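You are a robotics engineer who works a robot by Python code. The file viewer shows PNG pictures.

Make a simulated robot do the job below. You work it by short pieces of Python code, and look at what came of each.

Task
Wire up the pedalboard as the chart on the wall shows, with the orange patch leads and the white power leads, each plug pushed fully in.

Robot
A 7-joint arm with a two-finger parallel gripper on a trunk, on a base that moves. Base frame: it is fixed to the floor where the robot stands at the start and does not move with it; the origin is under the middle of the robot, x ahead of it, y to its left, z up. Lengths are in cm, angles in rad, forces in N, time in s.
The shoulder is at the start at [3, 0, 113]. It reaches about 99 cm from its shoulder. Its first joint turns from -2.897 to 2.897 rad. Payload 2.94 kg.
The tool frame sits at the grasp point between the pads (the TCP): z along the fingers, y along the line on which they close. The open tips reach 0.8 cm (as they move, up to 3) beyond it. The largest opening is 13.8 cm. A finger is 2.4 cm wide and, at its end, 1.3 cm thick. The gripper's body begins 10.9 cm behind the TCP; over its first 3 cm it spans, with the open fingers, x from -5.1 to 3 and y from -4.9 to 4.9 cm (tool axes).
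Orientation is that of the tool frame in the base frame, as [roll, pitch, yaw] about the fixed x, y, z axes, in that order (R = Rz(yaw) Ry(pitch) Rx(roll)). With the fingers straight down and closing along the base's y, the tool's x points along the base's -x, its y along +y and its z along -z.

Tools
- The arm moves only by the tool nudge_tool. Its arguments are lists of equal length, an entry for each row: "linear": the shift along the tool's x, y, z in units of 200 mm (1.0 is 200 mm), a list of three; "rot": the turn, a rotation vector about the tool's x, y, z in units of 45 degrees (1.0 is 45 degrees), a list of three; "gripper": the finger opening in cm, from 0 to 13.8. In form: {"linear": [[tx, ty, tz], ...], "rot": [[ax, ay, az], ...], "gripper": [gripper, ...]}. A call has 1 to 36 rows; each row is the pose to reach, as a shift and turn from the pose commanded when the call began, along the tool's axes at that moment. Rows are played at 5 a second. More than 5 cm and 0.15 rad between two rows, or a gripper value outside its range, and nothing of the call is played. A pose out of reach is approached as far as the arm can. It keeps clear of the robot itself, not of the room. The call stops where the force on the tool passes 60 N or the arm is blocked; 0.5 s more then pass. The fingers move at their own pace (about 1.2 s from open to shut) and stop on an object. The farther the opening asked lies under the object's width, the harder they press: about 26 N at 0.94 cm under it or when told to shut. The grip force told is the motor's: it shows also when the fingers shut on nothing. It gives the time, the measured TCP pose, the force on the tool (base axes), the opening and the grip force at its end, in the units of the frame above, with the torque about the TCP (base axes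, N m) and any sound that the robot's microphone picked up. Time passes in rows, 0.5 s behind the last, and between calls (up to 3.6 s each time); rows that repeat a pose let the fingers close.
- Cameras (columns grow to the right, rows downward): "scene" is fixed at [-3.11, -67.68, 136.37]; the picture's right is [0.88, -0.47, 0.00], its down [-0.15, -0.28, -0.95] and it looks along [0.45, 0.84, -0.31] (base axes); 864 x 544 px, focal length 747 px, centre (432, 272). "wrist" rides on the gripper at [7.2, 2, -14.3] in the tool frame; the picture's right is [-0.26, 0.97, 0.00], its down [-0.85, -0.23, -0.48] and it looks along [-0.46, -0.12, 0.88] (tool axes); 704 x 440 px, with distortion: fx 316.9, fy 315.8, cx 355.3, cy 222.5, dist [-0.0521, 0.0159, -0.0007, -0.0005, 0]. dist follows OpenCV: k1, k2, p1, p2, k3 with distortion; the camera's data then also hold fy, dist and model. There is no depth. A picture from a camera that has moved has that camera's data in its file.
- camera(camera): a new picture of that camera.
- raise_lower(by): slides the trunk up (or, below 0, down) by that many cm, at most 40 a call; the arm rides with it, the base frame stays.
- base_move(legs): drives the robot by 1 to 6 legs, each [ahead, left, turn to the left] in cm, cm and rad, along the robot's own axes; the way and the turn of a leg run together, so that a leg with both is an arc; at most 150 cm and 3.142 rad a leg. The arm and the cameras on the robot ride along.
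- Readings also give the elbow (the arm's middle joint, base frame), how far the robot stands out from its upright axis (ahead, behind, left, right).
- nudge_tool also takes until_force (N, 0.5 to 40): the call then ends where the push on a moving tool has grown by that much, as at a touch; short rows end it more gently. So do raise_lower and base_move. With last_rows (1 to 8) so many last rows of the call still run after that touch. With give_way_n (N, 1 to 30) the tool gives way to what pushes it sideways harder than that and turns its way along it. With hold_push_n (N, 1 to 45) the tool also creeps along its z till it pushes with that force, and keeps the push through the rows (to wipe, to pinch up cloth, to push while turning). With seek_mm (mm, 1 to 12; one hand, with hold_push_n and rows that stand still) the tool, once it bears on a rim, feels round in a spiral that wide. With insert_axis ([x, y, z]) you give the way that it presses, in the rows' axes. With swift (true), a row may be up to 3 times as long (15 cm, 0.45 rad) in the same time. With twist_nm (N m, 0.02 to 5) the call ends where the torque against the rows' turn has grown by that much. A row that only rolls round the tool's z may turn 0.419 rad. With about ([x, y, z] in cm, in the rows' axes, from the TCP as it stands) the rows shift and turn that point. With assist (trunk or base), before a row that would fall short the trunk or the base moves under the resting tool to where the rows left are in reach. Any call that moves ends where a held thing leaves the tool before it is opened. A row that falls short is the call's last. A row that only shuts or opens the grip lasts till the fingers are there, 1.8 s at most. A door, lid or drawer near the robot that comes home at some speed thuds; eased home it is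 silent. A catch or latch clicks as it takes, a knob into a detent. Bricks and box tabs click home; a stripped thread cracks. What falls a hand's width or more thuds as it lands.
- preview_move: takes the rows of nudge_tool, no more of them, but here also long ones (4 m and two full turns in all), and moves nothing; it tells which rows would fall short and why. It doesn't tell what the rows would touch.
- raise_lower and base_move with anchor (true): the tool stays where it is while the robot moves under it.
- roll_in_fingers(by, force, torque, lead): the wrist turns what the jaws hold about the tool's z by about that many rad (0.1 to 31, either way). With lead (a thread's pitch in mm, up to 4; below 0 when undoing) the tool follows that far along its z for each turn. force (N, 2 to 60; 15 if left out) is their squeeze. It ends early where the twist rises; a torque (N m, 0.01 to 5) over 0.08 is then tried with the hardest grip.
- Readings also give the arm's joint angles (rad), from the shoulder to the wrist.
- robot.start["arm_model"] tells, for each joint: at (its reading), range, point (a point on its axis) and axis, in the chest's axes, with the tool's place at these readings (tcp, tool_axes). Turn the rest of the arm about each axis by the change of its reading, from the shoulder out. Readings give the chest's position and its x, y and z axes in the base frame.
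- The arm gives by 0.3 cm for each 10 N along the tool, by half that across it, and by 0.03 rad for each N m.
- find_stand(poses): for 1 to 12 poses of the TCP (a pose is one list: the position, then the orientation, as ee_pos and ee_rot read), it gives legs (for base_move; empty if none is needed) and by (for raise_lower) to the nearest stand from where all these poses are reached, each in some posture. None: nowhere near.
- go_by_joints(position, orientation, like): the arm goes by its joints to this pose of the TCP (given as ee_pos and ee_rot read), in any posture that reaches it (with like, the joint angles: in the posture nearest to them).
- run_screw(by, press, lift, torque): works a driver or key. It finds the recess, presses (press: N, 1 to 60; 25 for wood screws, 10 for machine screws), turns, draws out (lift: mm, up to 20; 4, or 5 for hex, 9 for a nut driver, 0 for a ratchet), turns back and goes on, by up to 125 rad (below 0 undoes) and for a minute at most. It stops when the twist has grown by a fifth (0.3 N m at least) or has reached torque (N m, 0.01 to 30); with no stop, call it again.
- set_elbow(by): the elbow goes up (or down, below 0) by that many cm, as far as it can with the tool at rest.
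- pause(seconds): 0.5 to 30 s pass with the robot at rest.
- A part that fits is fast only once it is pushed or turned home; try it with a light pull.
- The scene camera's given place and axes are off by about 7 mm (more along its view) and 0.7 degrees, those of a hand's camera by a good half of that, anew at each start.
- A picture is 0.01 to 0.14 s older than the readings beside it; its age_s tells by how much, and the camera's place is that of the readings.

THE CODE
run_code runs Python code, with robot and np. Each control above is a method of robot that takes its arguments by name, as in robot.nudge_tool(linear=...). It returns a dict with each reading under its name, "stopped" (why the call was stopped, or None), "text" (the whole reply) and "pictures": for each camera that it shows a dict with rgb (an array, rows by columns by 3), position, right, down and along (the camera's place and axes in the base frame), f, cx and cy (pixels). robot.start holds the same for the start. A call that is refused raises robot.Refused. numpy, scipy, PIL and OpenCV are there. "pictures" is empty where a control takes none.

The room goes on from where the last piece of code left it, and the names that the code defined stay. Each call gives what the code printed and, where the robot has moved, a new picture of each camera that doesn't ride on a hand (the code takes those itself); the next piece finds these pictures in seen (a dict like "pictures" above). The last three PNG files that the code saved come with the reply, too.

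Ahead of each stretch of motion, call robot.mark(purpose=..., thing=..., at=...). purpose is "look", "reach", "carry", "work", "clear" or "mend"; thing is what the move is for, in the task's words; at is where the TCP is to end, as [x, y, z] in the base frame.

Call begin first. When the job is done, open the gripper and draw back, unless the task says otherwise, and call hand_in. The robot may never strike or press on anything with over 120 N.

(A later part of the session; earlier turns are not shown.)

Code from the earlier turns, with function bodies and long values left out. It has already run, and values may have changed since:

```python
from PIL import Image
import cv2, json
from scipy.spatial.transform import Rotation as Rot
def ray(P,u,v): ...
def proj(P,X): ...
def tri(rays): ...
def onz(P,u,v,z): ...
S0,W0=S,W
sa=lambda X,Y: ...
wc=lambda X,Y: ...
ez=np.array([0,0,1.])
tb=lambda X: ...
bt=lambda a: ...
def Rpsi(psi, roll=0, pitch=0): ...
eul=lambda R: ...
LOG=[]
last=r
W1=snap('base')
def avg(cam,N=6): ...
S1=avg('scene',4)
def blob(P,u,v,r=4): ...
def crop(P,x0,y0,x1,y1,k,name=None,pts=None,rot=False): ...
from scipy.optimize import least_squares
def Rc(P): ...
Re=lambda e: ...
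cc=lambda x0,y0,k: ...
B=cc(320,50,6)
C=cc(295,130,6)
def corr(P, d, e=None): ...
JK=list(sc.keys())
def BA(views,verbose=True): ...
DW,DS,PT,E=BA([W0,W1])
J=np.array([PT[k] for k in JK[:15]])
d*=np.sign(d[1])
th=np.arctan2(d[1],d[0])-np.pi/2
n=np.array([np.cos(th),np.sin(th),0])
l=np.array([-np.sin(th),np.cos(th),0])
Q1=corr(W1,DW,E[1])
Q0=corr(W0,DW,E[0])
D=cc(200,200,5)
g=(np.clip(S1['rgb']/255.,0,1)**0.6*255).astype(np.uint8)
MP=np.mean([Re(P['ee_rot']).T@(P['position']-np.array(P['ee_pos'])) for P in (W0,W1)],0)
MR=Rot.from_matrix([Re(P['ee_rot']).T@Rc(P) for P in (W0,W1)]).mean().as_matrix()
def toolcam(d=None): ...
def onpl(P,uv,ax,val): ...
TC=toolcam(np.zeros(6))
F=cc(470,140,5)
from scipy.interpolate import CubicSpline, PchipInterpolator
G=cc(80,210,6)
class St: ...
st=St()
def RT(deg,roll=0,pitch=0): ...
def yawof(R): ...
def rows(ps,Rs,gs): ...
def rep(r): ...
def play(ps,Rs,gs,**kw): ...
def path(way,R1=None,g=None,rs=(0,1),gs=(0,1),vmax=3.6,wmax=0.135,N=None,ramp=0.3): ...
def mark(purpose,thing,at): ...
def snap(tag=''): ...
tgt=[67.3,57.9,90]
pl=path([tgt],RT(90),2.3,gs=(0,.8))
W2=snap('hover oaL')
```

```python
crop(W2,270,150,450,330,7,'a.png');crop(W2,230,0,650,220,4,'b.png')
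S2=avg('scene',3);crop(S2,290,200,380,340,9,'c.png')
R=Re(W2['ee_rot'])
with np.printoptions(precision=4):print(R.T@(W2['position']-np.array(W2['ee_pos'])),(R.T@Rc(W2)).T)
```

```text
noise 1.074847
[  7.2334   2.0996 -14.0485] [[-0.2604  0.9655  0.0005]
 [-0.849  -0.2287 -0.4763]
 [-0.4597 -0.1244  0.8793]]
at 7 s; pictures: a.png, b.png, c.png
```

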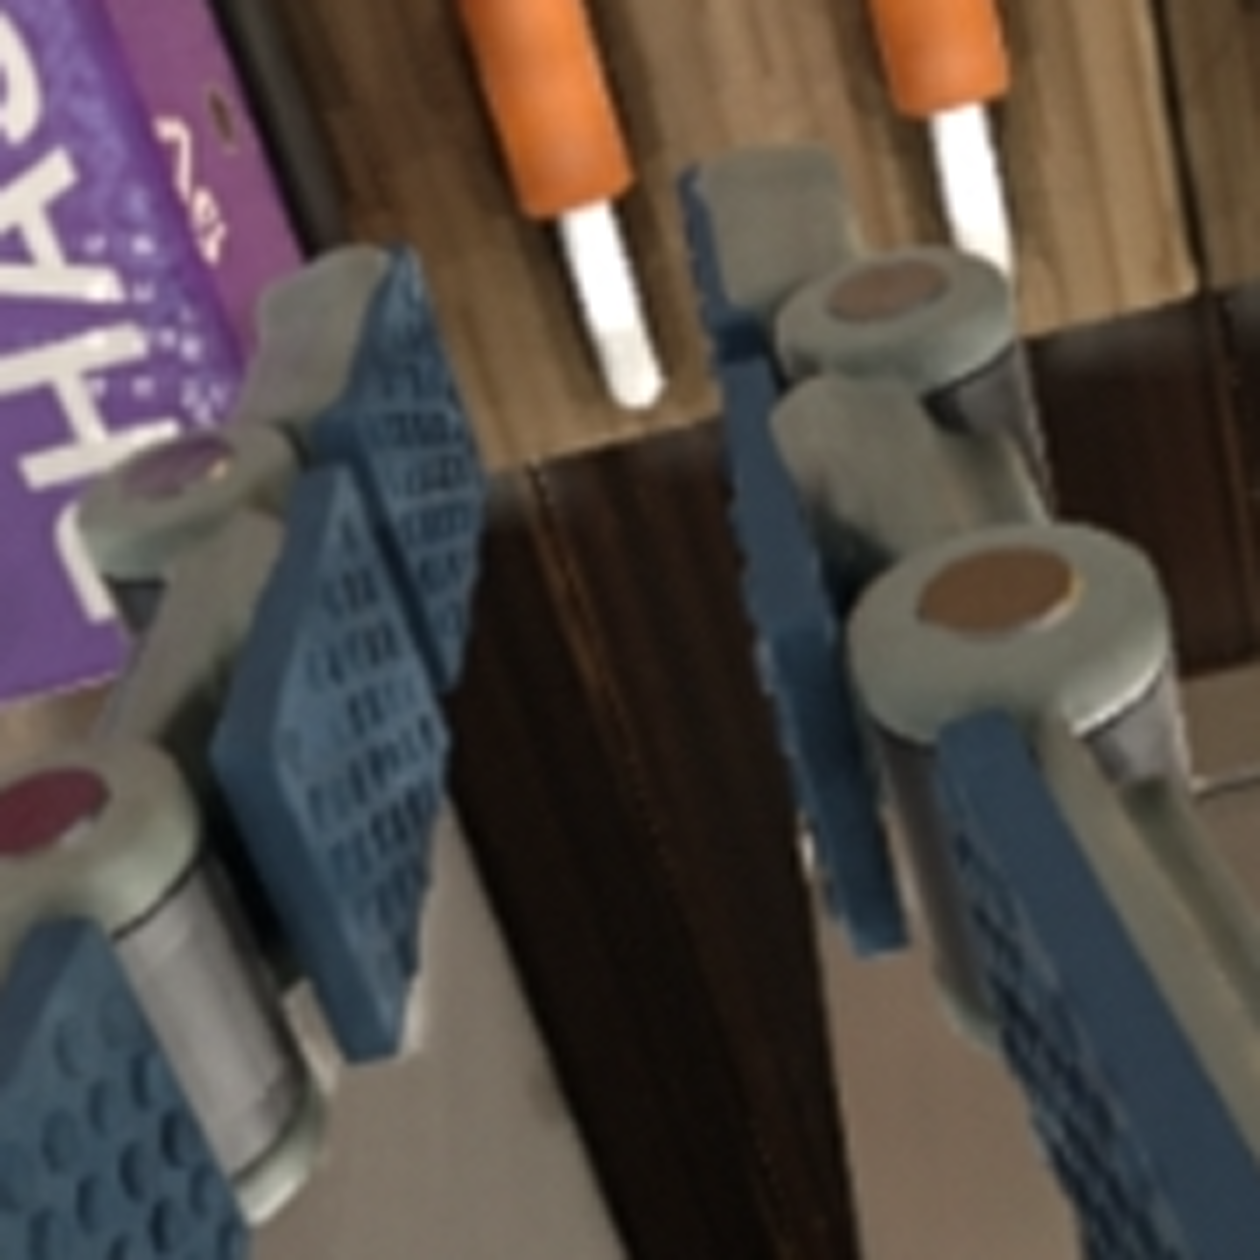

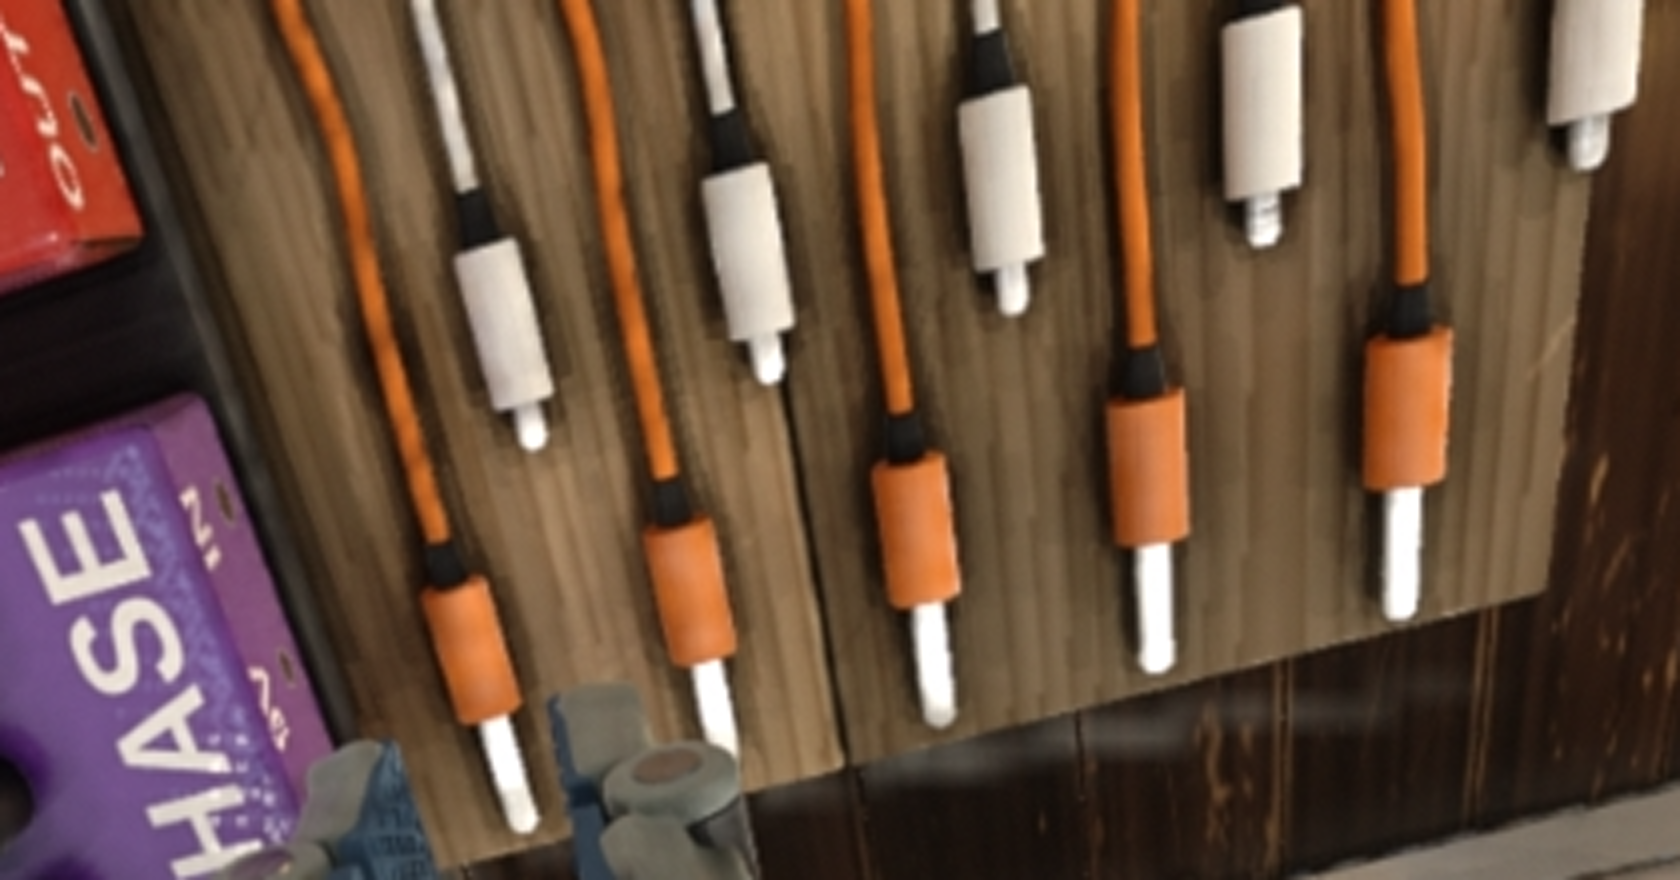

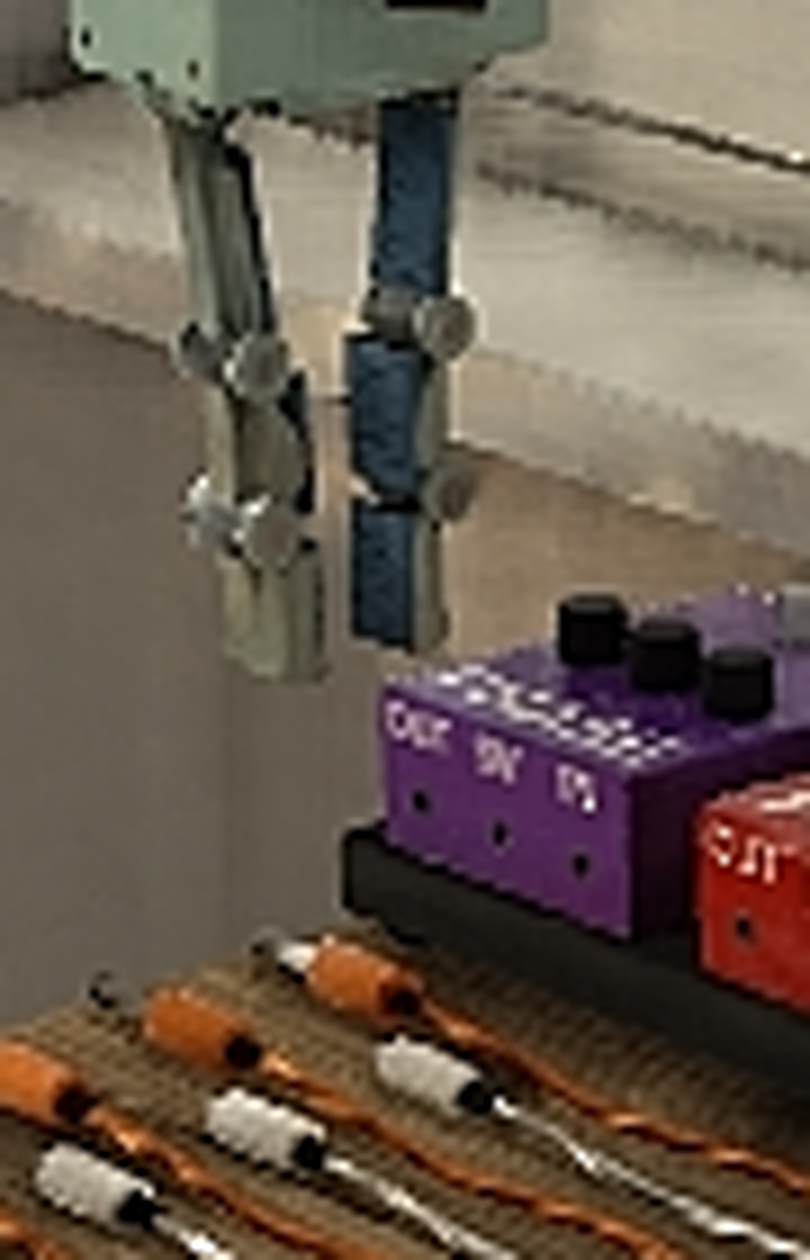

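```python
A=cc(270,150,7);B=cc(230,0,4);C=cc(290,200,9)
W2['obs']={k:B(*p) for k,p in {'oaL':(471,649),'obL':(690,590),'ocL':(916,527),'odL':(1147,466),'oeL':(1407,406),'waL':(504,324),'wbL':(748,253),'wcL':(1001,179),'wdL':(1262,103),'fuO':(84,121),'phI':(226,501),'ph9':(289,668)}.items()}
W1['obs'].pop('cornL',None);S1['obs'].pop('cornL',None)
# fingertip corner observations: (pixel, x, side, half opening, key of z)
FO=[(F(53,103),1.2,6.9,0),(F(73,310),-1.2,6.9,0),(G(868,92),1.2,-6.9,0),(G(980,293),-1.2,-6.9,0),
    (A(412,250),1.2,-1.13,1),(A(486,487),-1.2,-1.13,1),(A(681,174),1.2,1.13,1)]
def BA(views,verbose=()):
    keys=sorted({k for P in views+[S1] for k in P['obs'] if sum(k in Q['obs'] for Q in views+[S1])>=2})
    X0=np.array([tri([ray(P,*P['obs'][k]) for P in views+[S1] if k in P['obs']])[0] for k in keys])
    nv=len(views);m=14+6*nv;ji=[keys.index(k) for k in JK[:15]];bi=[keys.index(k) for k in JK[15:]]
    def f(x):
        dw,ds=x[:6],x[6:12];zt=x[12:14];E=x[14:m].reshape(nv,6);X=x[m:].reshape(-1,3)
        r=[dw/np.r_[[.25]*3,[.005]*3],ds/np.r_[.5,.5,1.2,[.009]*3],(E/np.r_[[.04]*3,[.0012]*3]).ravel(),[(zt[0]-0.8)/0.1]]
        r+= [(X[ji,2]-X[ji,2].mean())/0.01,(X[bi,2]-X[bi,2].mean())/0.01]
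        tc=toolcam(dw)
        r.append(((proj(tc,np.array([[a,b,zt[i]] for _,a,b,i in FO]))-np.array([o[0] for o in FO]))/1.0).ravel())
        for P,Q in [(P,corr(P,dw,E[i])) for i,P in enumerate(views)]+[(S1,corr(S1,ds))]:
            ks=[k for k in P['obs'] if k in keys]
            if not ks: continue
            sg=np.array([0.25 if k in JK else 0.45 for k in ks])[:,None]
            r.append(((proj(Q,X[[keys.index(k) for k in ks]])-np.array([P['obs'][k] for k in ks]))/sg).ravel())
        return np.concatenate(r)
    o=least_squares(f,np.r_[np.zeros(12),.8,3,np.zeros(6*nv),X0.ravel()],loss='soft_l1',f_scale=2,x_scale='jac')
    sd=np.sqrt(np.diag(np.linalg.inv(o.jac.T@o.jac)))
    with np.printoptions(precision=4):print('dw',o.x[:6],'sd',sd[:6],'\nds',o.x[6:12],'ztip',o.x[12:14],sd[12:14],'rms',np.sqrt(np.mean(o.fun**2)))
    X=dict(zip(keys,o.x[m:].reshape(-1,3)))
    for k in verbose:print(k,tb(X[k]),sd[m:].reshape(-1,3)[keys.index(k)])
    return o.x[:6],o.x[6:12],X,o.x[14:m].reshape(nv,6)
DW,DS,PT,E=BA([W0,W1,W2],['phO','fuI','boO','spI','v1','amp','oaL','obL','oeL','oaR','waL','waR','weL','knot','cornR'])
TC=toolcam();print([ (proj(TC,[a,b,[.8,2.9][i]])[0]-p) for p,a,b,i in FO])
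def toolpose(P):
    R=Rc(P)@MR.T;return np.array(P['position'])-R@MP,R
p,R=toolpose(W2);print(tb(p),yawof(R),np.degrees(tb(R[:,2])[:2]))
QS=corr(S1,DS)
for zt in(2.6,3.0):print(zt,(proj(QS,p+np.array([[1.2,-1.13,zt],[1.2,1.13,zt],[-1.2,-1.13,zt]])@R.T)+.5-[290,200])*9)
for nm,q in {'tipback':(835,150),'k1':(885,290),'k1out':(1012,300),'k2':(1000,590),'k2out':(1170,630)}.items():print(nm,onpl(TC,A(*q),0,1.2),onpl(TC,A(*q),0,1.5))
```

```text
dw [ 0.1512 -0.0032 -0.0582  0.0015 -0.0001  0.003 ] sd [0.0357 0.0644 0.0974 0.0023 0.0015 0.0015] 
ds [ 0.7685  0.4392 -0.0861  0.0009  0.0065  0.0021] ztip [0.7925 2.8368] [0.0926 0.1451] rms 0.5004378557067616
phO [70.81 59.82 81.95] [0.07 0.08 0.16]
fuI [70.81 41.44 81.95] [0.07 0.06 0.16]
boO [70.83 23.25 81.95] [0.09 0.07 0.16]
spI [70.89  4.88 81.95] [0.12 0.08 0.16]
v1 [83.06 44.36 89.06] [0.1  0.08 0.16]
amp [83.07 20.42 89.06] [0.12 0.08 0.16]
oaL [67.8  58.4  78.47] [0.06 0.08 0.19]
obL [63.09 58.4  78.48] [0.06 0.07 0.17]
oeL [48.58 58.52 78.51] [0.06 0.06 0.15]
oaR [67.8   4.38 78.55] [0.13 0.09 0.17]
waL [65.41 52.47 78.41] [0.06 0.06 0.18]
waR [65.41 10.27 78.49] [0.14 0.1  0.19]
weL [45.5  52.68 78.34] [0.07 0.07 0.17]
knot [47.08  5.85 77.71] [0.1  0.09 0.15]
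cornR [45.12 -0.87 77.72] [0.11 0.1  0.15]
[array([-0.06, -0.7 ]), array([-0.16,  0.44]), array([ 0.54, -0.41]), array([0.49, 0.87]), array([-0.44, -1.25]), array([0.88, 0.13]), array([-1.09, -0.23])]
[67.25 57.98 89.98] 89.86396377048267 [-0.25  0.02]
2.6 [[406.98 637.4 ]
 [328.03 657.86]
 [345.82 614.63]]
3.0 [[407.61 653.68]
 [328.73 674.28]
 [346.49 630.76]]
tipback [1.2  2.44 2.46] [1.5  2.42 1.63]
k1 [ 1.2   2.5  -0.46] [ 1.5   2.48 -1.14]
k1out [ 1.2   3.26 -1.11] [ 1.5   3.2  -1.76]
k2 [ 1.2   2.62 -4.52] [ 1.5   2.6  -5.01]
k2out [ 1.2   3.34 -5.23] [ 1.5   3.28 -5.68]
at 7 s; pictures: none, as the robot has not moved
```

```python
c=tb(PT['oaL']); c[2]=78.47
R=RT(90,roll=5); p=tb(bt(c)-R@np.array([-0.3,-0.1,2.4]));print(p)
mark('reach','orange patch lead, left plug',p)
ps,Rs,gs=path([p+[-0.05,0,6],p],R,2.1,rs=(0,.45),vmax=2.0,N=10)
gs=[2.3]*len(gs)  # no small change of opening
gs=[2.0]*len(gs)
play(ps+[ps[-1]],Rs+[R],gs+[2.0])
W3=snap('at oaL');crop(W3,230,100,490,340,5,'c.png');
p_,R_=toolpose(W3);print(tb(p_))
```

```text
[67.49 58.1  80.85]
t 8.8 tcp [67.67 58.32 81.01] yaw 89.7 lean [5.13 0.15] err [0.18 0.21 0.16] F [ 0.18 -0.46  2.7 ] M [-0.02 -0.   -0.01] w 1.91 0.1  
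   ["joints allow a turn about the tool's z of: [4.712, -2.618]"]
[67.63 58.33 81.09]
at 9 s; pictures: scene, c.png
```

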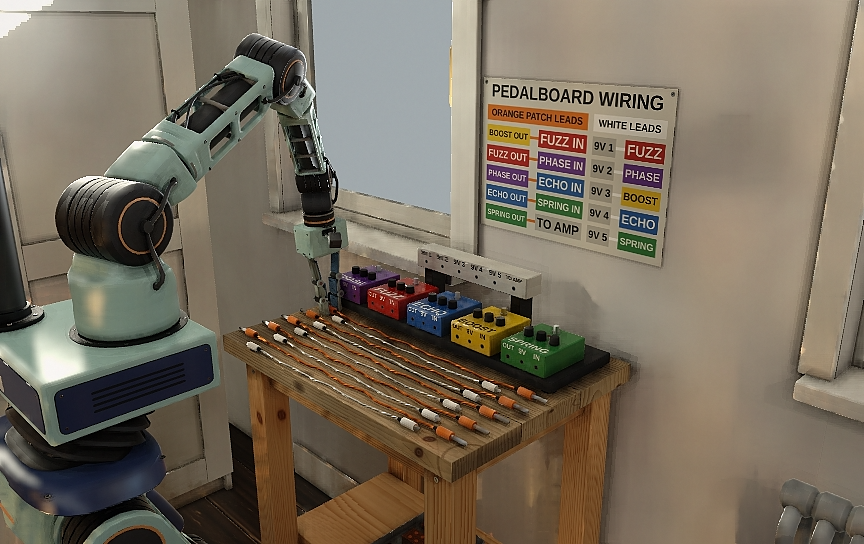

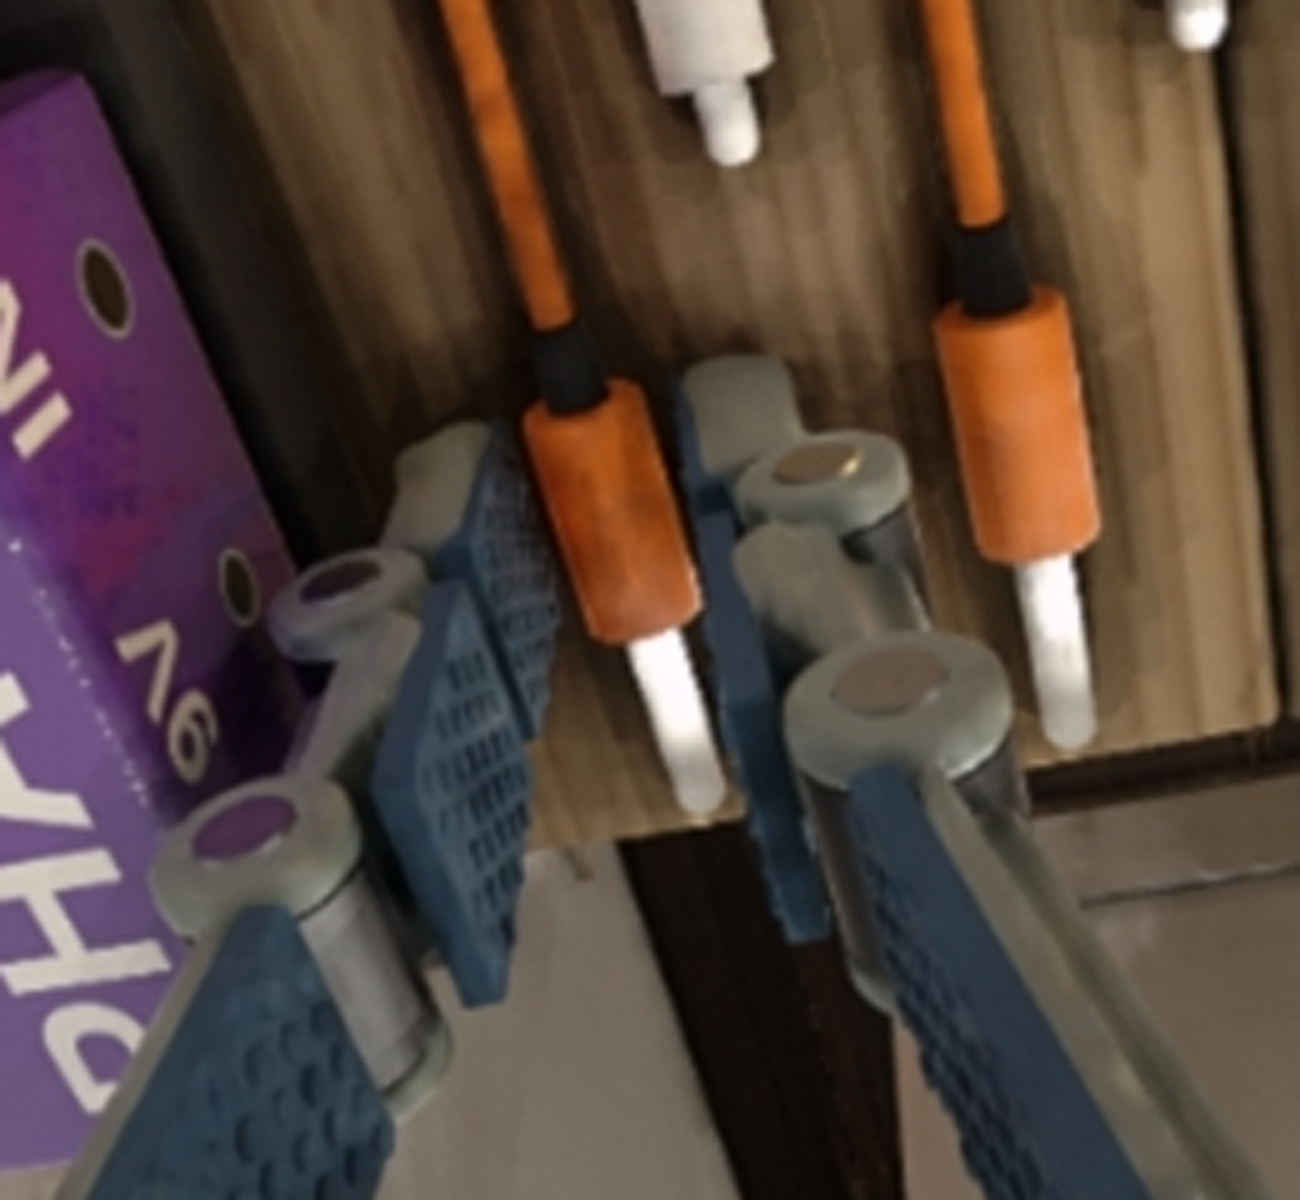

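```python
A=cc(230,100,5)
W3['obs']={k:A(*p) for k,p in {'oaL':(612,510),'obL':(1017,424),'phI':(104,288),'ph9':(239,587)}.items()}
mark('work','orange patch lead, left plug',tb(st.p)+[0,0,.2])
p=st.p+bt([0.1,0.1,0.25])
play([p]*4,[st.R]*4,[0.3]*4)
W4=snap('grip oaL');crop(W4,230,100,490,340,5,'c.png');
p_,R_=toolpose(W4);print(tb(p_))
DW,DS,PT,E=BA([W0,W1,W2,W3],['phO','fuI','boO','spI','v1','amp','oaL','obL','oeL','oaR','waL','waR','weL','knot','cornR'])
```

```text
t 9.7 tcp [67.78 58.38 81.14] yaw 89.7 lean [5.07 0.15] err [0.19 0.18 0.04] F [ 0.49  0.28 -0.1 ] M [-0.01  0.05 -0.01] w 1.38 25.1  
   ['mean force: [-0.21, -0.15, 0.2]', "joints allow a turn about the tool's z of: [4.712, -2.618]"]
[67.73 58.38 81.13]
dw [ 0.1438 -0.0425 -0.1075 -0.0013  0.0006  0.003 ] sd [0.0351 0.0624 0.0973 0.002  0.0014 0.0015] 
ds [ 0.7279  0.584  -0.0692  0.0029  0.0068 -0.0002] ztip [0.7678 2.8147] [0.0937 0.144 ] rms 0.5162898420787911
phO [70.84 59.84 82.08] [0.06 0.07 0.14]
fuI [70.85 41.47 82.08] [0.07 0.06 0.14]
boO [70.88 23.28 82.08] [0.09 0.07 0.14]
spI [70.96  4.91 82.08] [0.12 0.08 0.14]
v1 [83.08 44.38 89.23] [0.09 0.07 0.14]
amp [83.1  20.46 89.23] [0.11 0.08 0.14]
oaL [67.84 58.41 78.57] [0.05 0.07 0.17]
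obL [63.14 58.4  78.58] [0.05 0.06 0.15]
oeL [48.64 58.53 78.57] [0.06 0.05 0.14]
oaR [67.87  4.41 78.67] [0.12 0.09 0.15]
waL [65.47 52.5  78.52] [0.05 0.05 0.16]
waR [65.48 10.29 78.61] [0.13 0.1  0.17]
weL [45.57 52.69 78.4 ] [0.07 0.07 0.17]
knot [47.17  5.87 77.77] [0.1  0.08 0.15]
cornR [45.21 -0.85 77.78] [0.11 0.09 0.15]
at 10 s; pictures: scene, c.png
```

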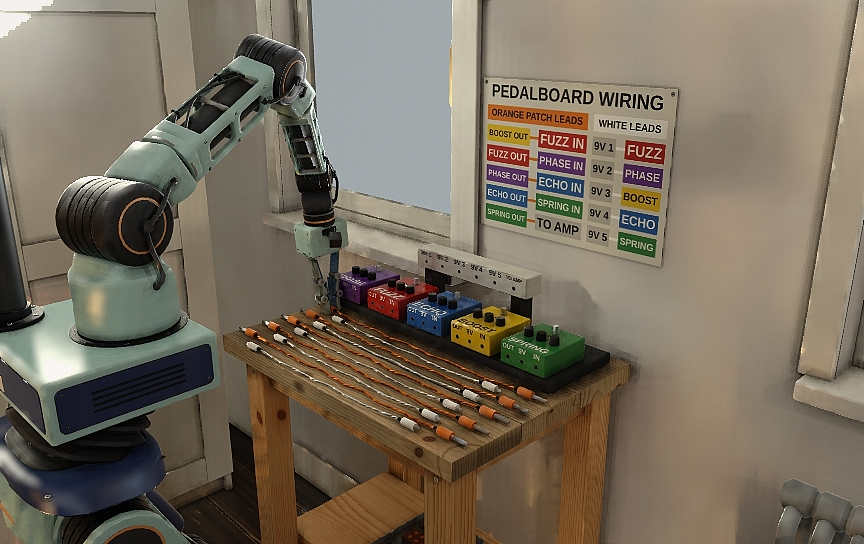

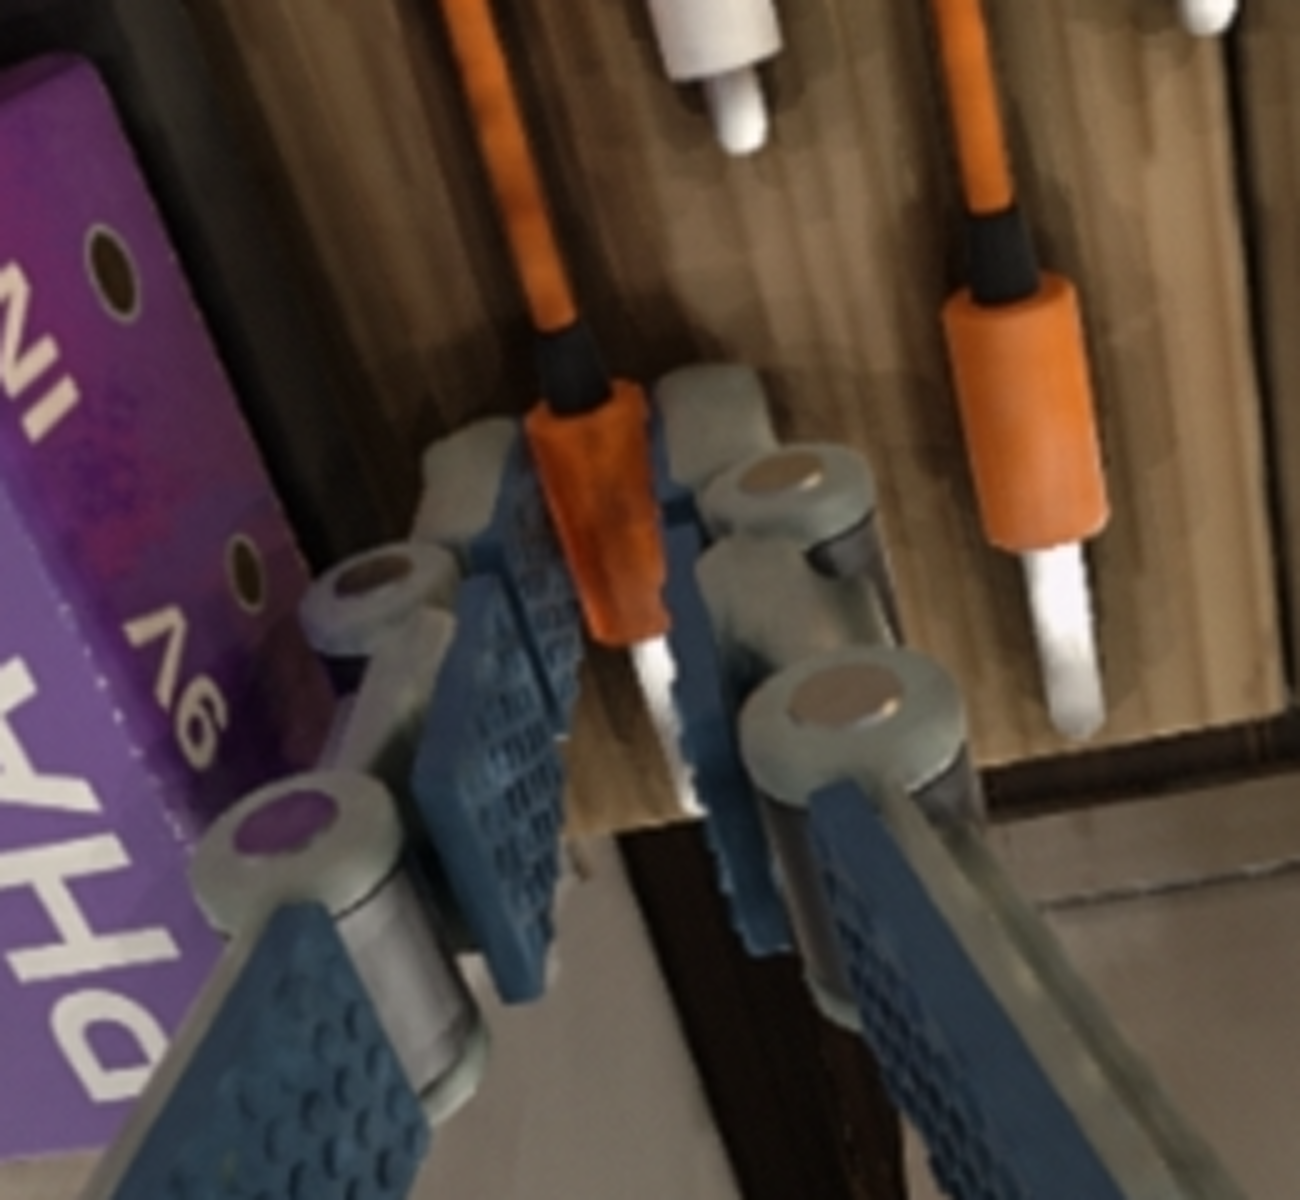

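```python
def sync(tag=''):
    P=snap(tag);p,R=toolpose(P);st.p=p;st.R=R;P['pose']=(p,R)
    print('settled',tb(p),'yaw %.1f'%yawof(R),'lean',np.degrees(tb(R[:,2])[:2]));return P
def handpts(w,pin=0):
    h=w/2;pts=[]
    for sy in(-1,1):
        for sx in(-1,1):
            pts+=[[1.2*sx,sy*h,2.95],[1.2*sx,sy*(h+1.3),2.8],[1.5*sx,sy*(h+2.1),-1.1],[1.5*sx,sy*(h+1.3),-0.3],[1.5*sx,sy*(h+2.2),-5.1]]
            pts+=[[3 if sx>0 else -5.1,sy*4.9,-10.9]]
    if pin:pts+=[[-pin,0,2.55],[-1.7,0,3.25]]
    return np.array(pts)
def clear(ps,Rs,gs,pin=0):
    boxes={'pedals':((70.7,2.0,77),(82.2,62.8,84.75)),'knobs':((74.3,3.5,77),(81.5,61,86.8)),'bar':((83.05,17.5,77),(88,47.3,92.5))}
    out={}
    for p,R,g in zip(ps,Rs,gs):
        X=tb(p+handpts(max(g,1.3),pin)@R.T)
        for k,(lo,hi) in boxes.items():
            d=np.maximum(np.array(lo)-X,X-np.array(hi));sd=np.linalg.norm(np.maximum(d,0),axis=1)+np.minimum(d.max(1),0)
            out[k]=min(out.get(k,99),round(float(sd.min()),2))
    print('rows',len(ps),'clear',out)
sync()
j=tb(PT['fuI']);p=j+[-0.6-4.43,0,2.56]
pl=path([[66.9,57.6,83.6],[63.8,50.5,86],[63.8,43.2,85.2],p],RT(0),rs=(.1,.92));clear(*pl,pin=4.43)
mark('carry','orange patch lead to FUZZ IN',p)
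play(*pl);W5=sync('pre fuI');crop(W5,0,0,704,440,2,'b.png');crop(W5,260,140,460,340,6,'c.png');
```

```text
settled [67.73 58.38 81.13] yaw 89.9 lean [5.05 0.21]
rows 17 clear {'pedals': 0.37, 'knobs': 3.97, 'bar': 12.5}
t 13.4 tcp [65.74 41.4  84.63] yaw 0.2 lean [-0.    0.09] err [-0.08 -0.07 -0.01] F [-0.04  0.22 -1.4 ] M [-0.01 -0.03  0.  ] w 1.38 25.9  
   ["joints allow a turn about the tool's z of: [3.491, -4.014]"]
settled [65.77 41.25 84.67] yaw 0.2 lean [0.04 0.01]
at 13 s; pictures: scene, b.png, c.png
```

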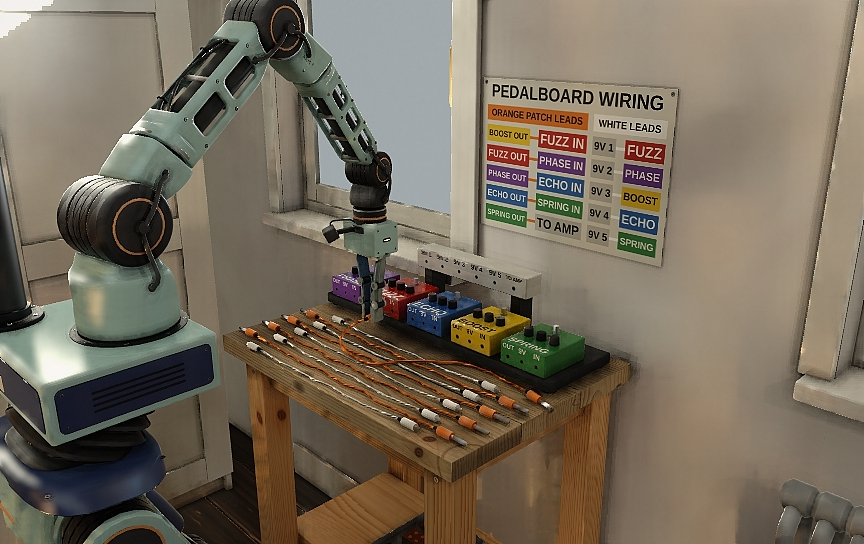

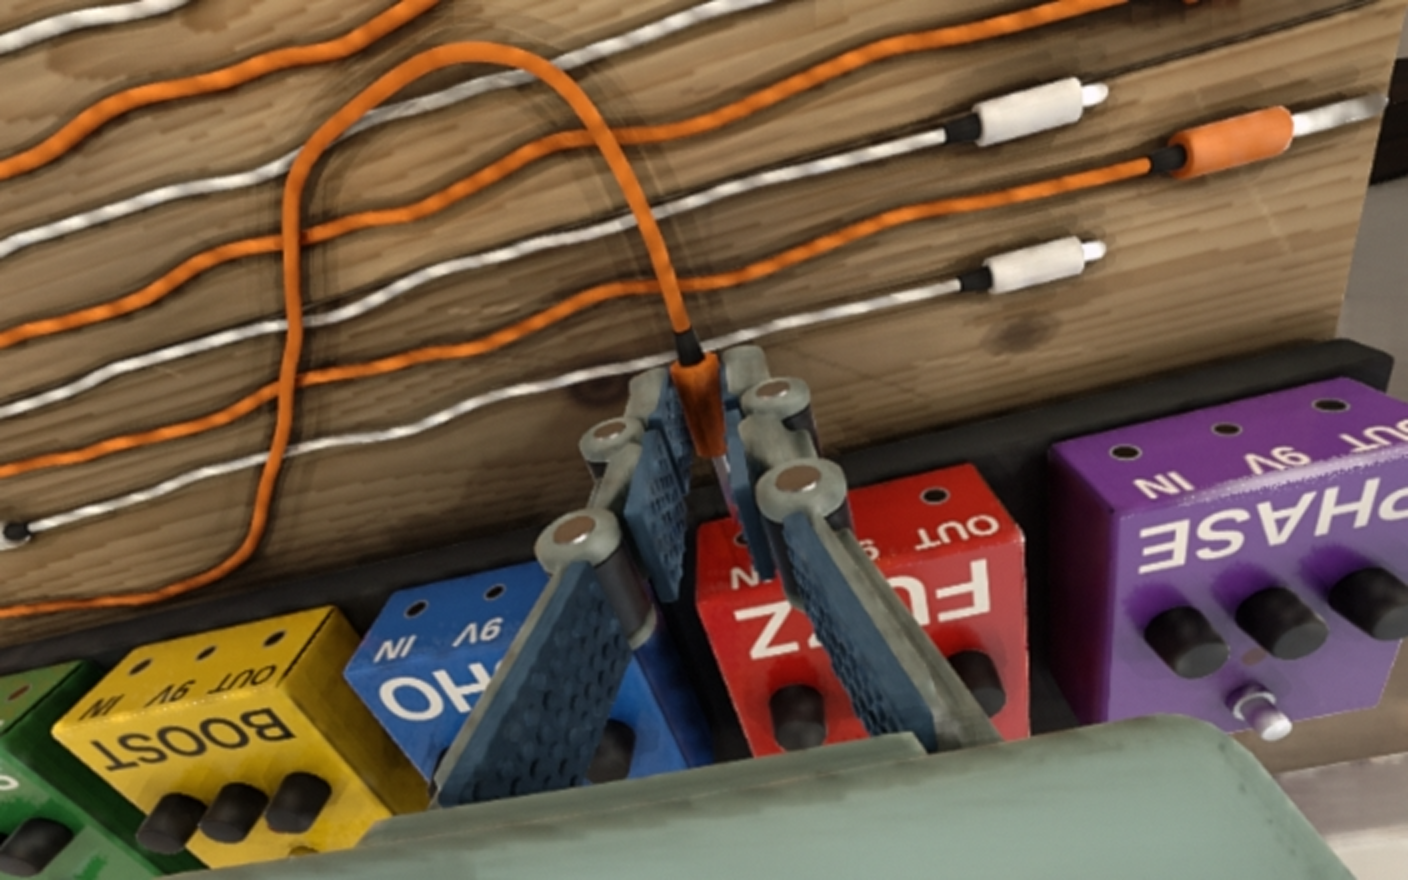

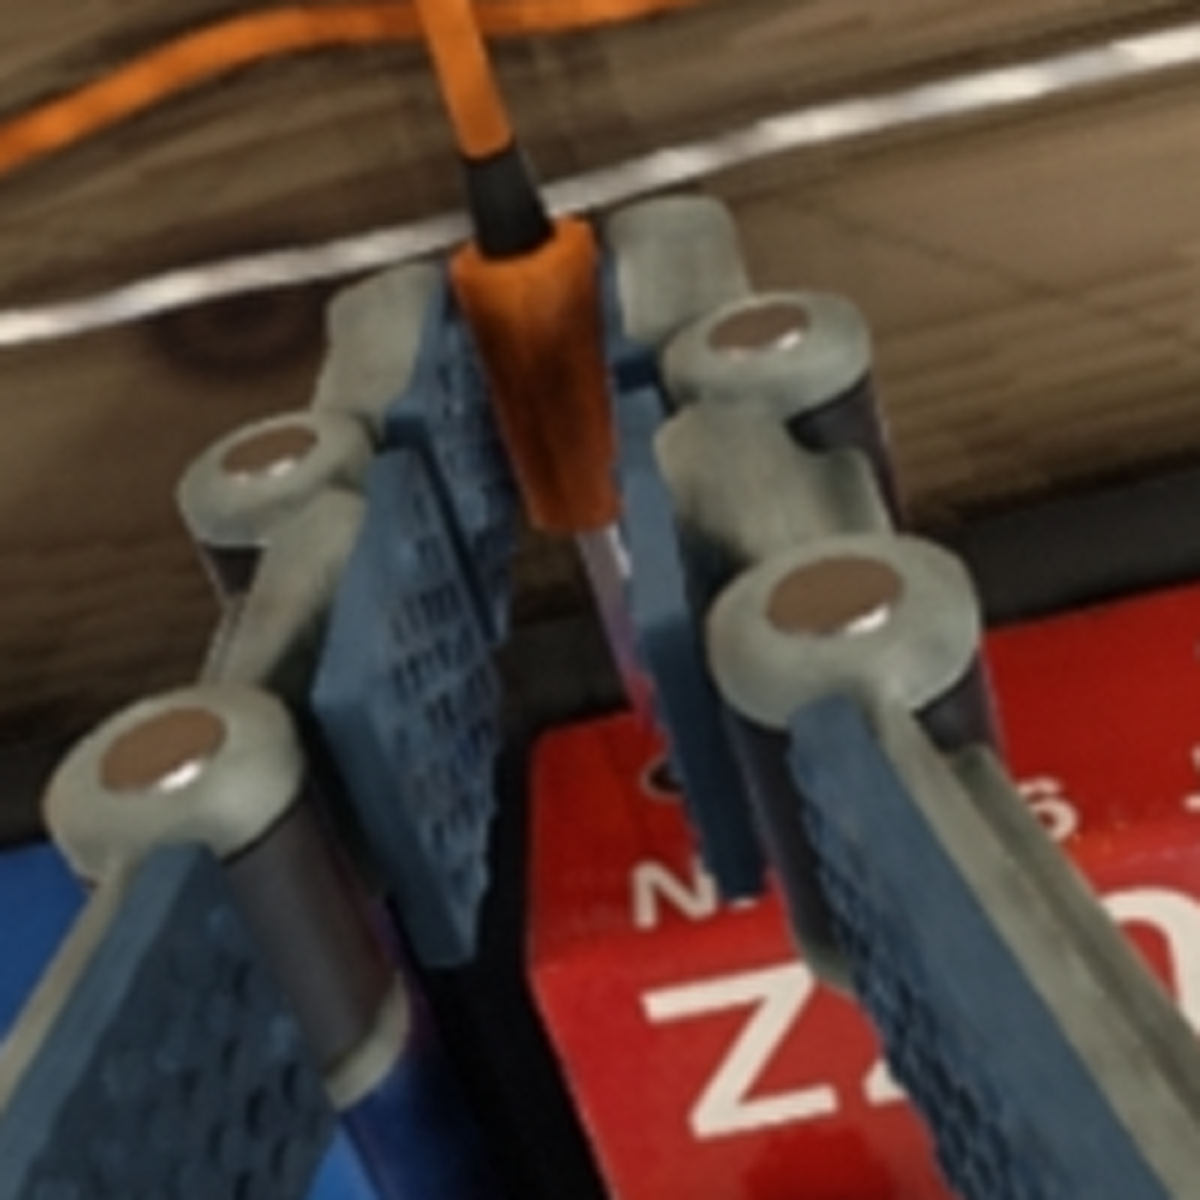

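```python
def findjacks(P,keys):
    Q=corr(P,DW);out={}
    for k in keys:
        u,v=proj(Q,PT[k])[0];dist=np.linalg.norm(PT[k]-Q['position'])
        if not(10<u<694 and 10<v<430):continue
        # fit a dark ellipse (projected hole) by correlation
        t=np.linspace(0,2*np.pi,24,endpoint=False);rr=0.33 if k[-1] in 'OIp' else 0.29
        inner=np.vstack([proj(Q,PT[k]+f*rr*(np.outer(np.cos(t),l)+np.outer(np.sin(t),ez))) for f in(.4,.8)])
        outer=proj(Q,PT[k]+1.25*rr*(np.outer(np.cos(t),l)+np.outer(np.sin(t),ez)))
        g=P['rgb'].astype(np.float32).max(2)
        from scipy.ndimage import map_coordinates as mc
        def sco(d):return mc(g,[inner[:,1]+d[1],inner[:,0]+d[0]],order=1).mean()-mc(g,[outer[:,1]+d[1],outer[:,0]+d[0]],order=1).mean()
        best=min(((sco((a,b)),a,b) for a in np.arange(-4,4.1,.5) for b in np.arange(-4,4.1,.5)))
        best=min(((sco((a,b)),a,b) for a in best[1]+np.arange(-.5,.51,.1) for b in best[2]+np.arange(-.5,.51,.1)))
        out[k]=(u+best[1],v+best[2]);print(k,'off %.1f %.1f score %.0f'%(best[1],best[2],best[0]),end=' | ')
    print();return out
W5['obs']=findjacks(W5,['phO','ph9','phI','fuO','ec9','ecI','boO','bo9','boI'])
VIEWS=[W0,W1,W2,W3,W5]
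DW,DS,PT,E=BA(VIEWS,['phO','fuO','fuI','boO','spI','v1','amp','oaL'])
with np.printoptions(precision=4):print(E)
def plugwire(kind):
    r,pr,pl_=(0.7,0.32,3.0) if kind=='o' else (0.6,0.275,0.95)
    t=np.linspace(0,2*np.pi,30);ring=lambda x,r:np.c_[np.full(30,x),r*np.cos(t),r*np.sin(t)]
    return [ring(1.4,r),ring(-1.4,r),ring(-1.4-pl_+pr,pr),ring(2.3,.25),np.array([[-1.4-pl_,0,0],[-1.4-pl_-1.0,0,0]])]
def overlay(P,curves,box,k,name,cols=None):
    x0,y0,x1,y1=box;im=crop(P,x0,y0,x1,y1,k).copy()
    for i,c in enumerate(curves):
        q=((c-[x0,y0]+.5)*k-.5);cv2.polylines(im,[np.round(q*16).astype(np.int32)],False,(0,255,255) if cols is None else cols[i],1,cv2.LINE_AA,4)
    Image.fromarray(im).save(name)
def jackring(k,r=.33):
    t=np.linspace(0,2*np.pi,30);return PT[k]+r*(np.outer(np.cos(t),l)+np.outer(np.sin(t),ez))
TC=toolcam()
overlay(W5,[proj(TC,c+[-0.03,0,2.56]) for c in plugwire('o')]+[proj(corr(W5,DW,E[-1]),jackring('fuI'))],(310,155,410,285),10,'a.png')
overlay(W3,[proj(TC,c+[-0.03,0,2.56]) for c in plugwire('o')],(310,155,410,285),10,'b.png')
S3=avg('scene',3);p,R=W5['pose'];QS=corr(S1,DS)
overlay(S3,[proj(QS,p+(c+[-0.03,0,2.56])@R.T) for c in plugwire('o')]+[proj(QS,jackring('fuI'))],(350,290,410,335),18,'c.png')
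```

```text
phO off -3.3 1.6 score -69 | ph9 off -3.9 2.3 score -64 | phI off -3.5 1.9 score -81 | fuO off -3.5 2.0 score -95 | ec9 off -2.0 1.4 score -68 | ecI off -2.1 1.2 score -70 | boO off -1.6 1.3 score -82 | bo9 off -1.0 1.0 score -68 | boI off -1.5 1.3 score -67 | 
dw [ 0.1488 -0.0795 -0.1497 -0.002  -0.      0.0035] sd [0.0322 0.0597 0.0989 0.0019 0.0013 0.0014] 
ds [ 0.6492  0.5136 -0.2481  0.0024  0.0077 -0.    ] ztip [0.7829 2.882 ] [0.0927 0.1423] rms 0.5553189759737216
phO [70.84 59.81 82.08] [0.05 0.06 0.12]
fuO [70.86 47.59 82.08] [0.05 0.04 0.12]
fuI [70.86 41.4  82.08] [0.06 0.05 0.12]
boO [70.89 23.2  82.08] [0.07 0.06 0.12]
spI [70.96  4.83 82.09] [0.1  0.07 0.12]
v1 [83.1  44.31 89.24] [0.08 0.07 0.13]
amp [83.11 20.37 89.24] [0.09 0.07 0.13]
oaL [67.87 58.36 78.55] [0.05 0.07 0.16]
[[-0.0192  0.0066  0.0163 -0.0002 -0.0012  0.0001]
 [ 0.0012 -0.0175  0.0431  0.0004  0.0009 -0.0009]
 [-0.0622  0.0487 -0.1099 -0.0005 -0.0011  0.0011]
 [ 0.0127 -0.0589 -0.0012  0.0004  0.0001  0.0006]
 [ 0.0873 -0.0539 -0.0284  0.0008  0.0012 -0.0004]]
noise 1.0768044
at 13 s; pictures: a.png, b.png, c.png
```

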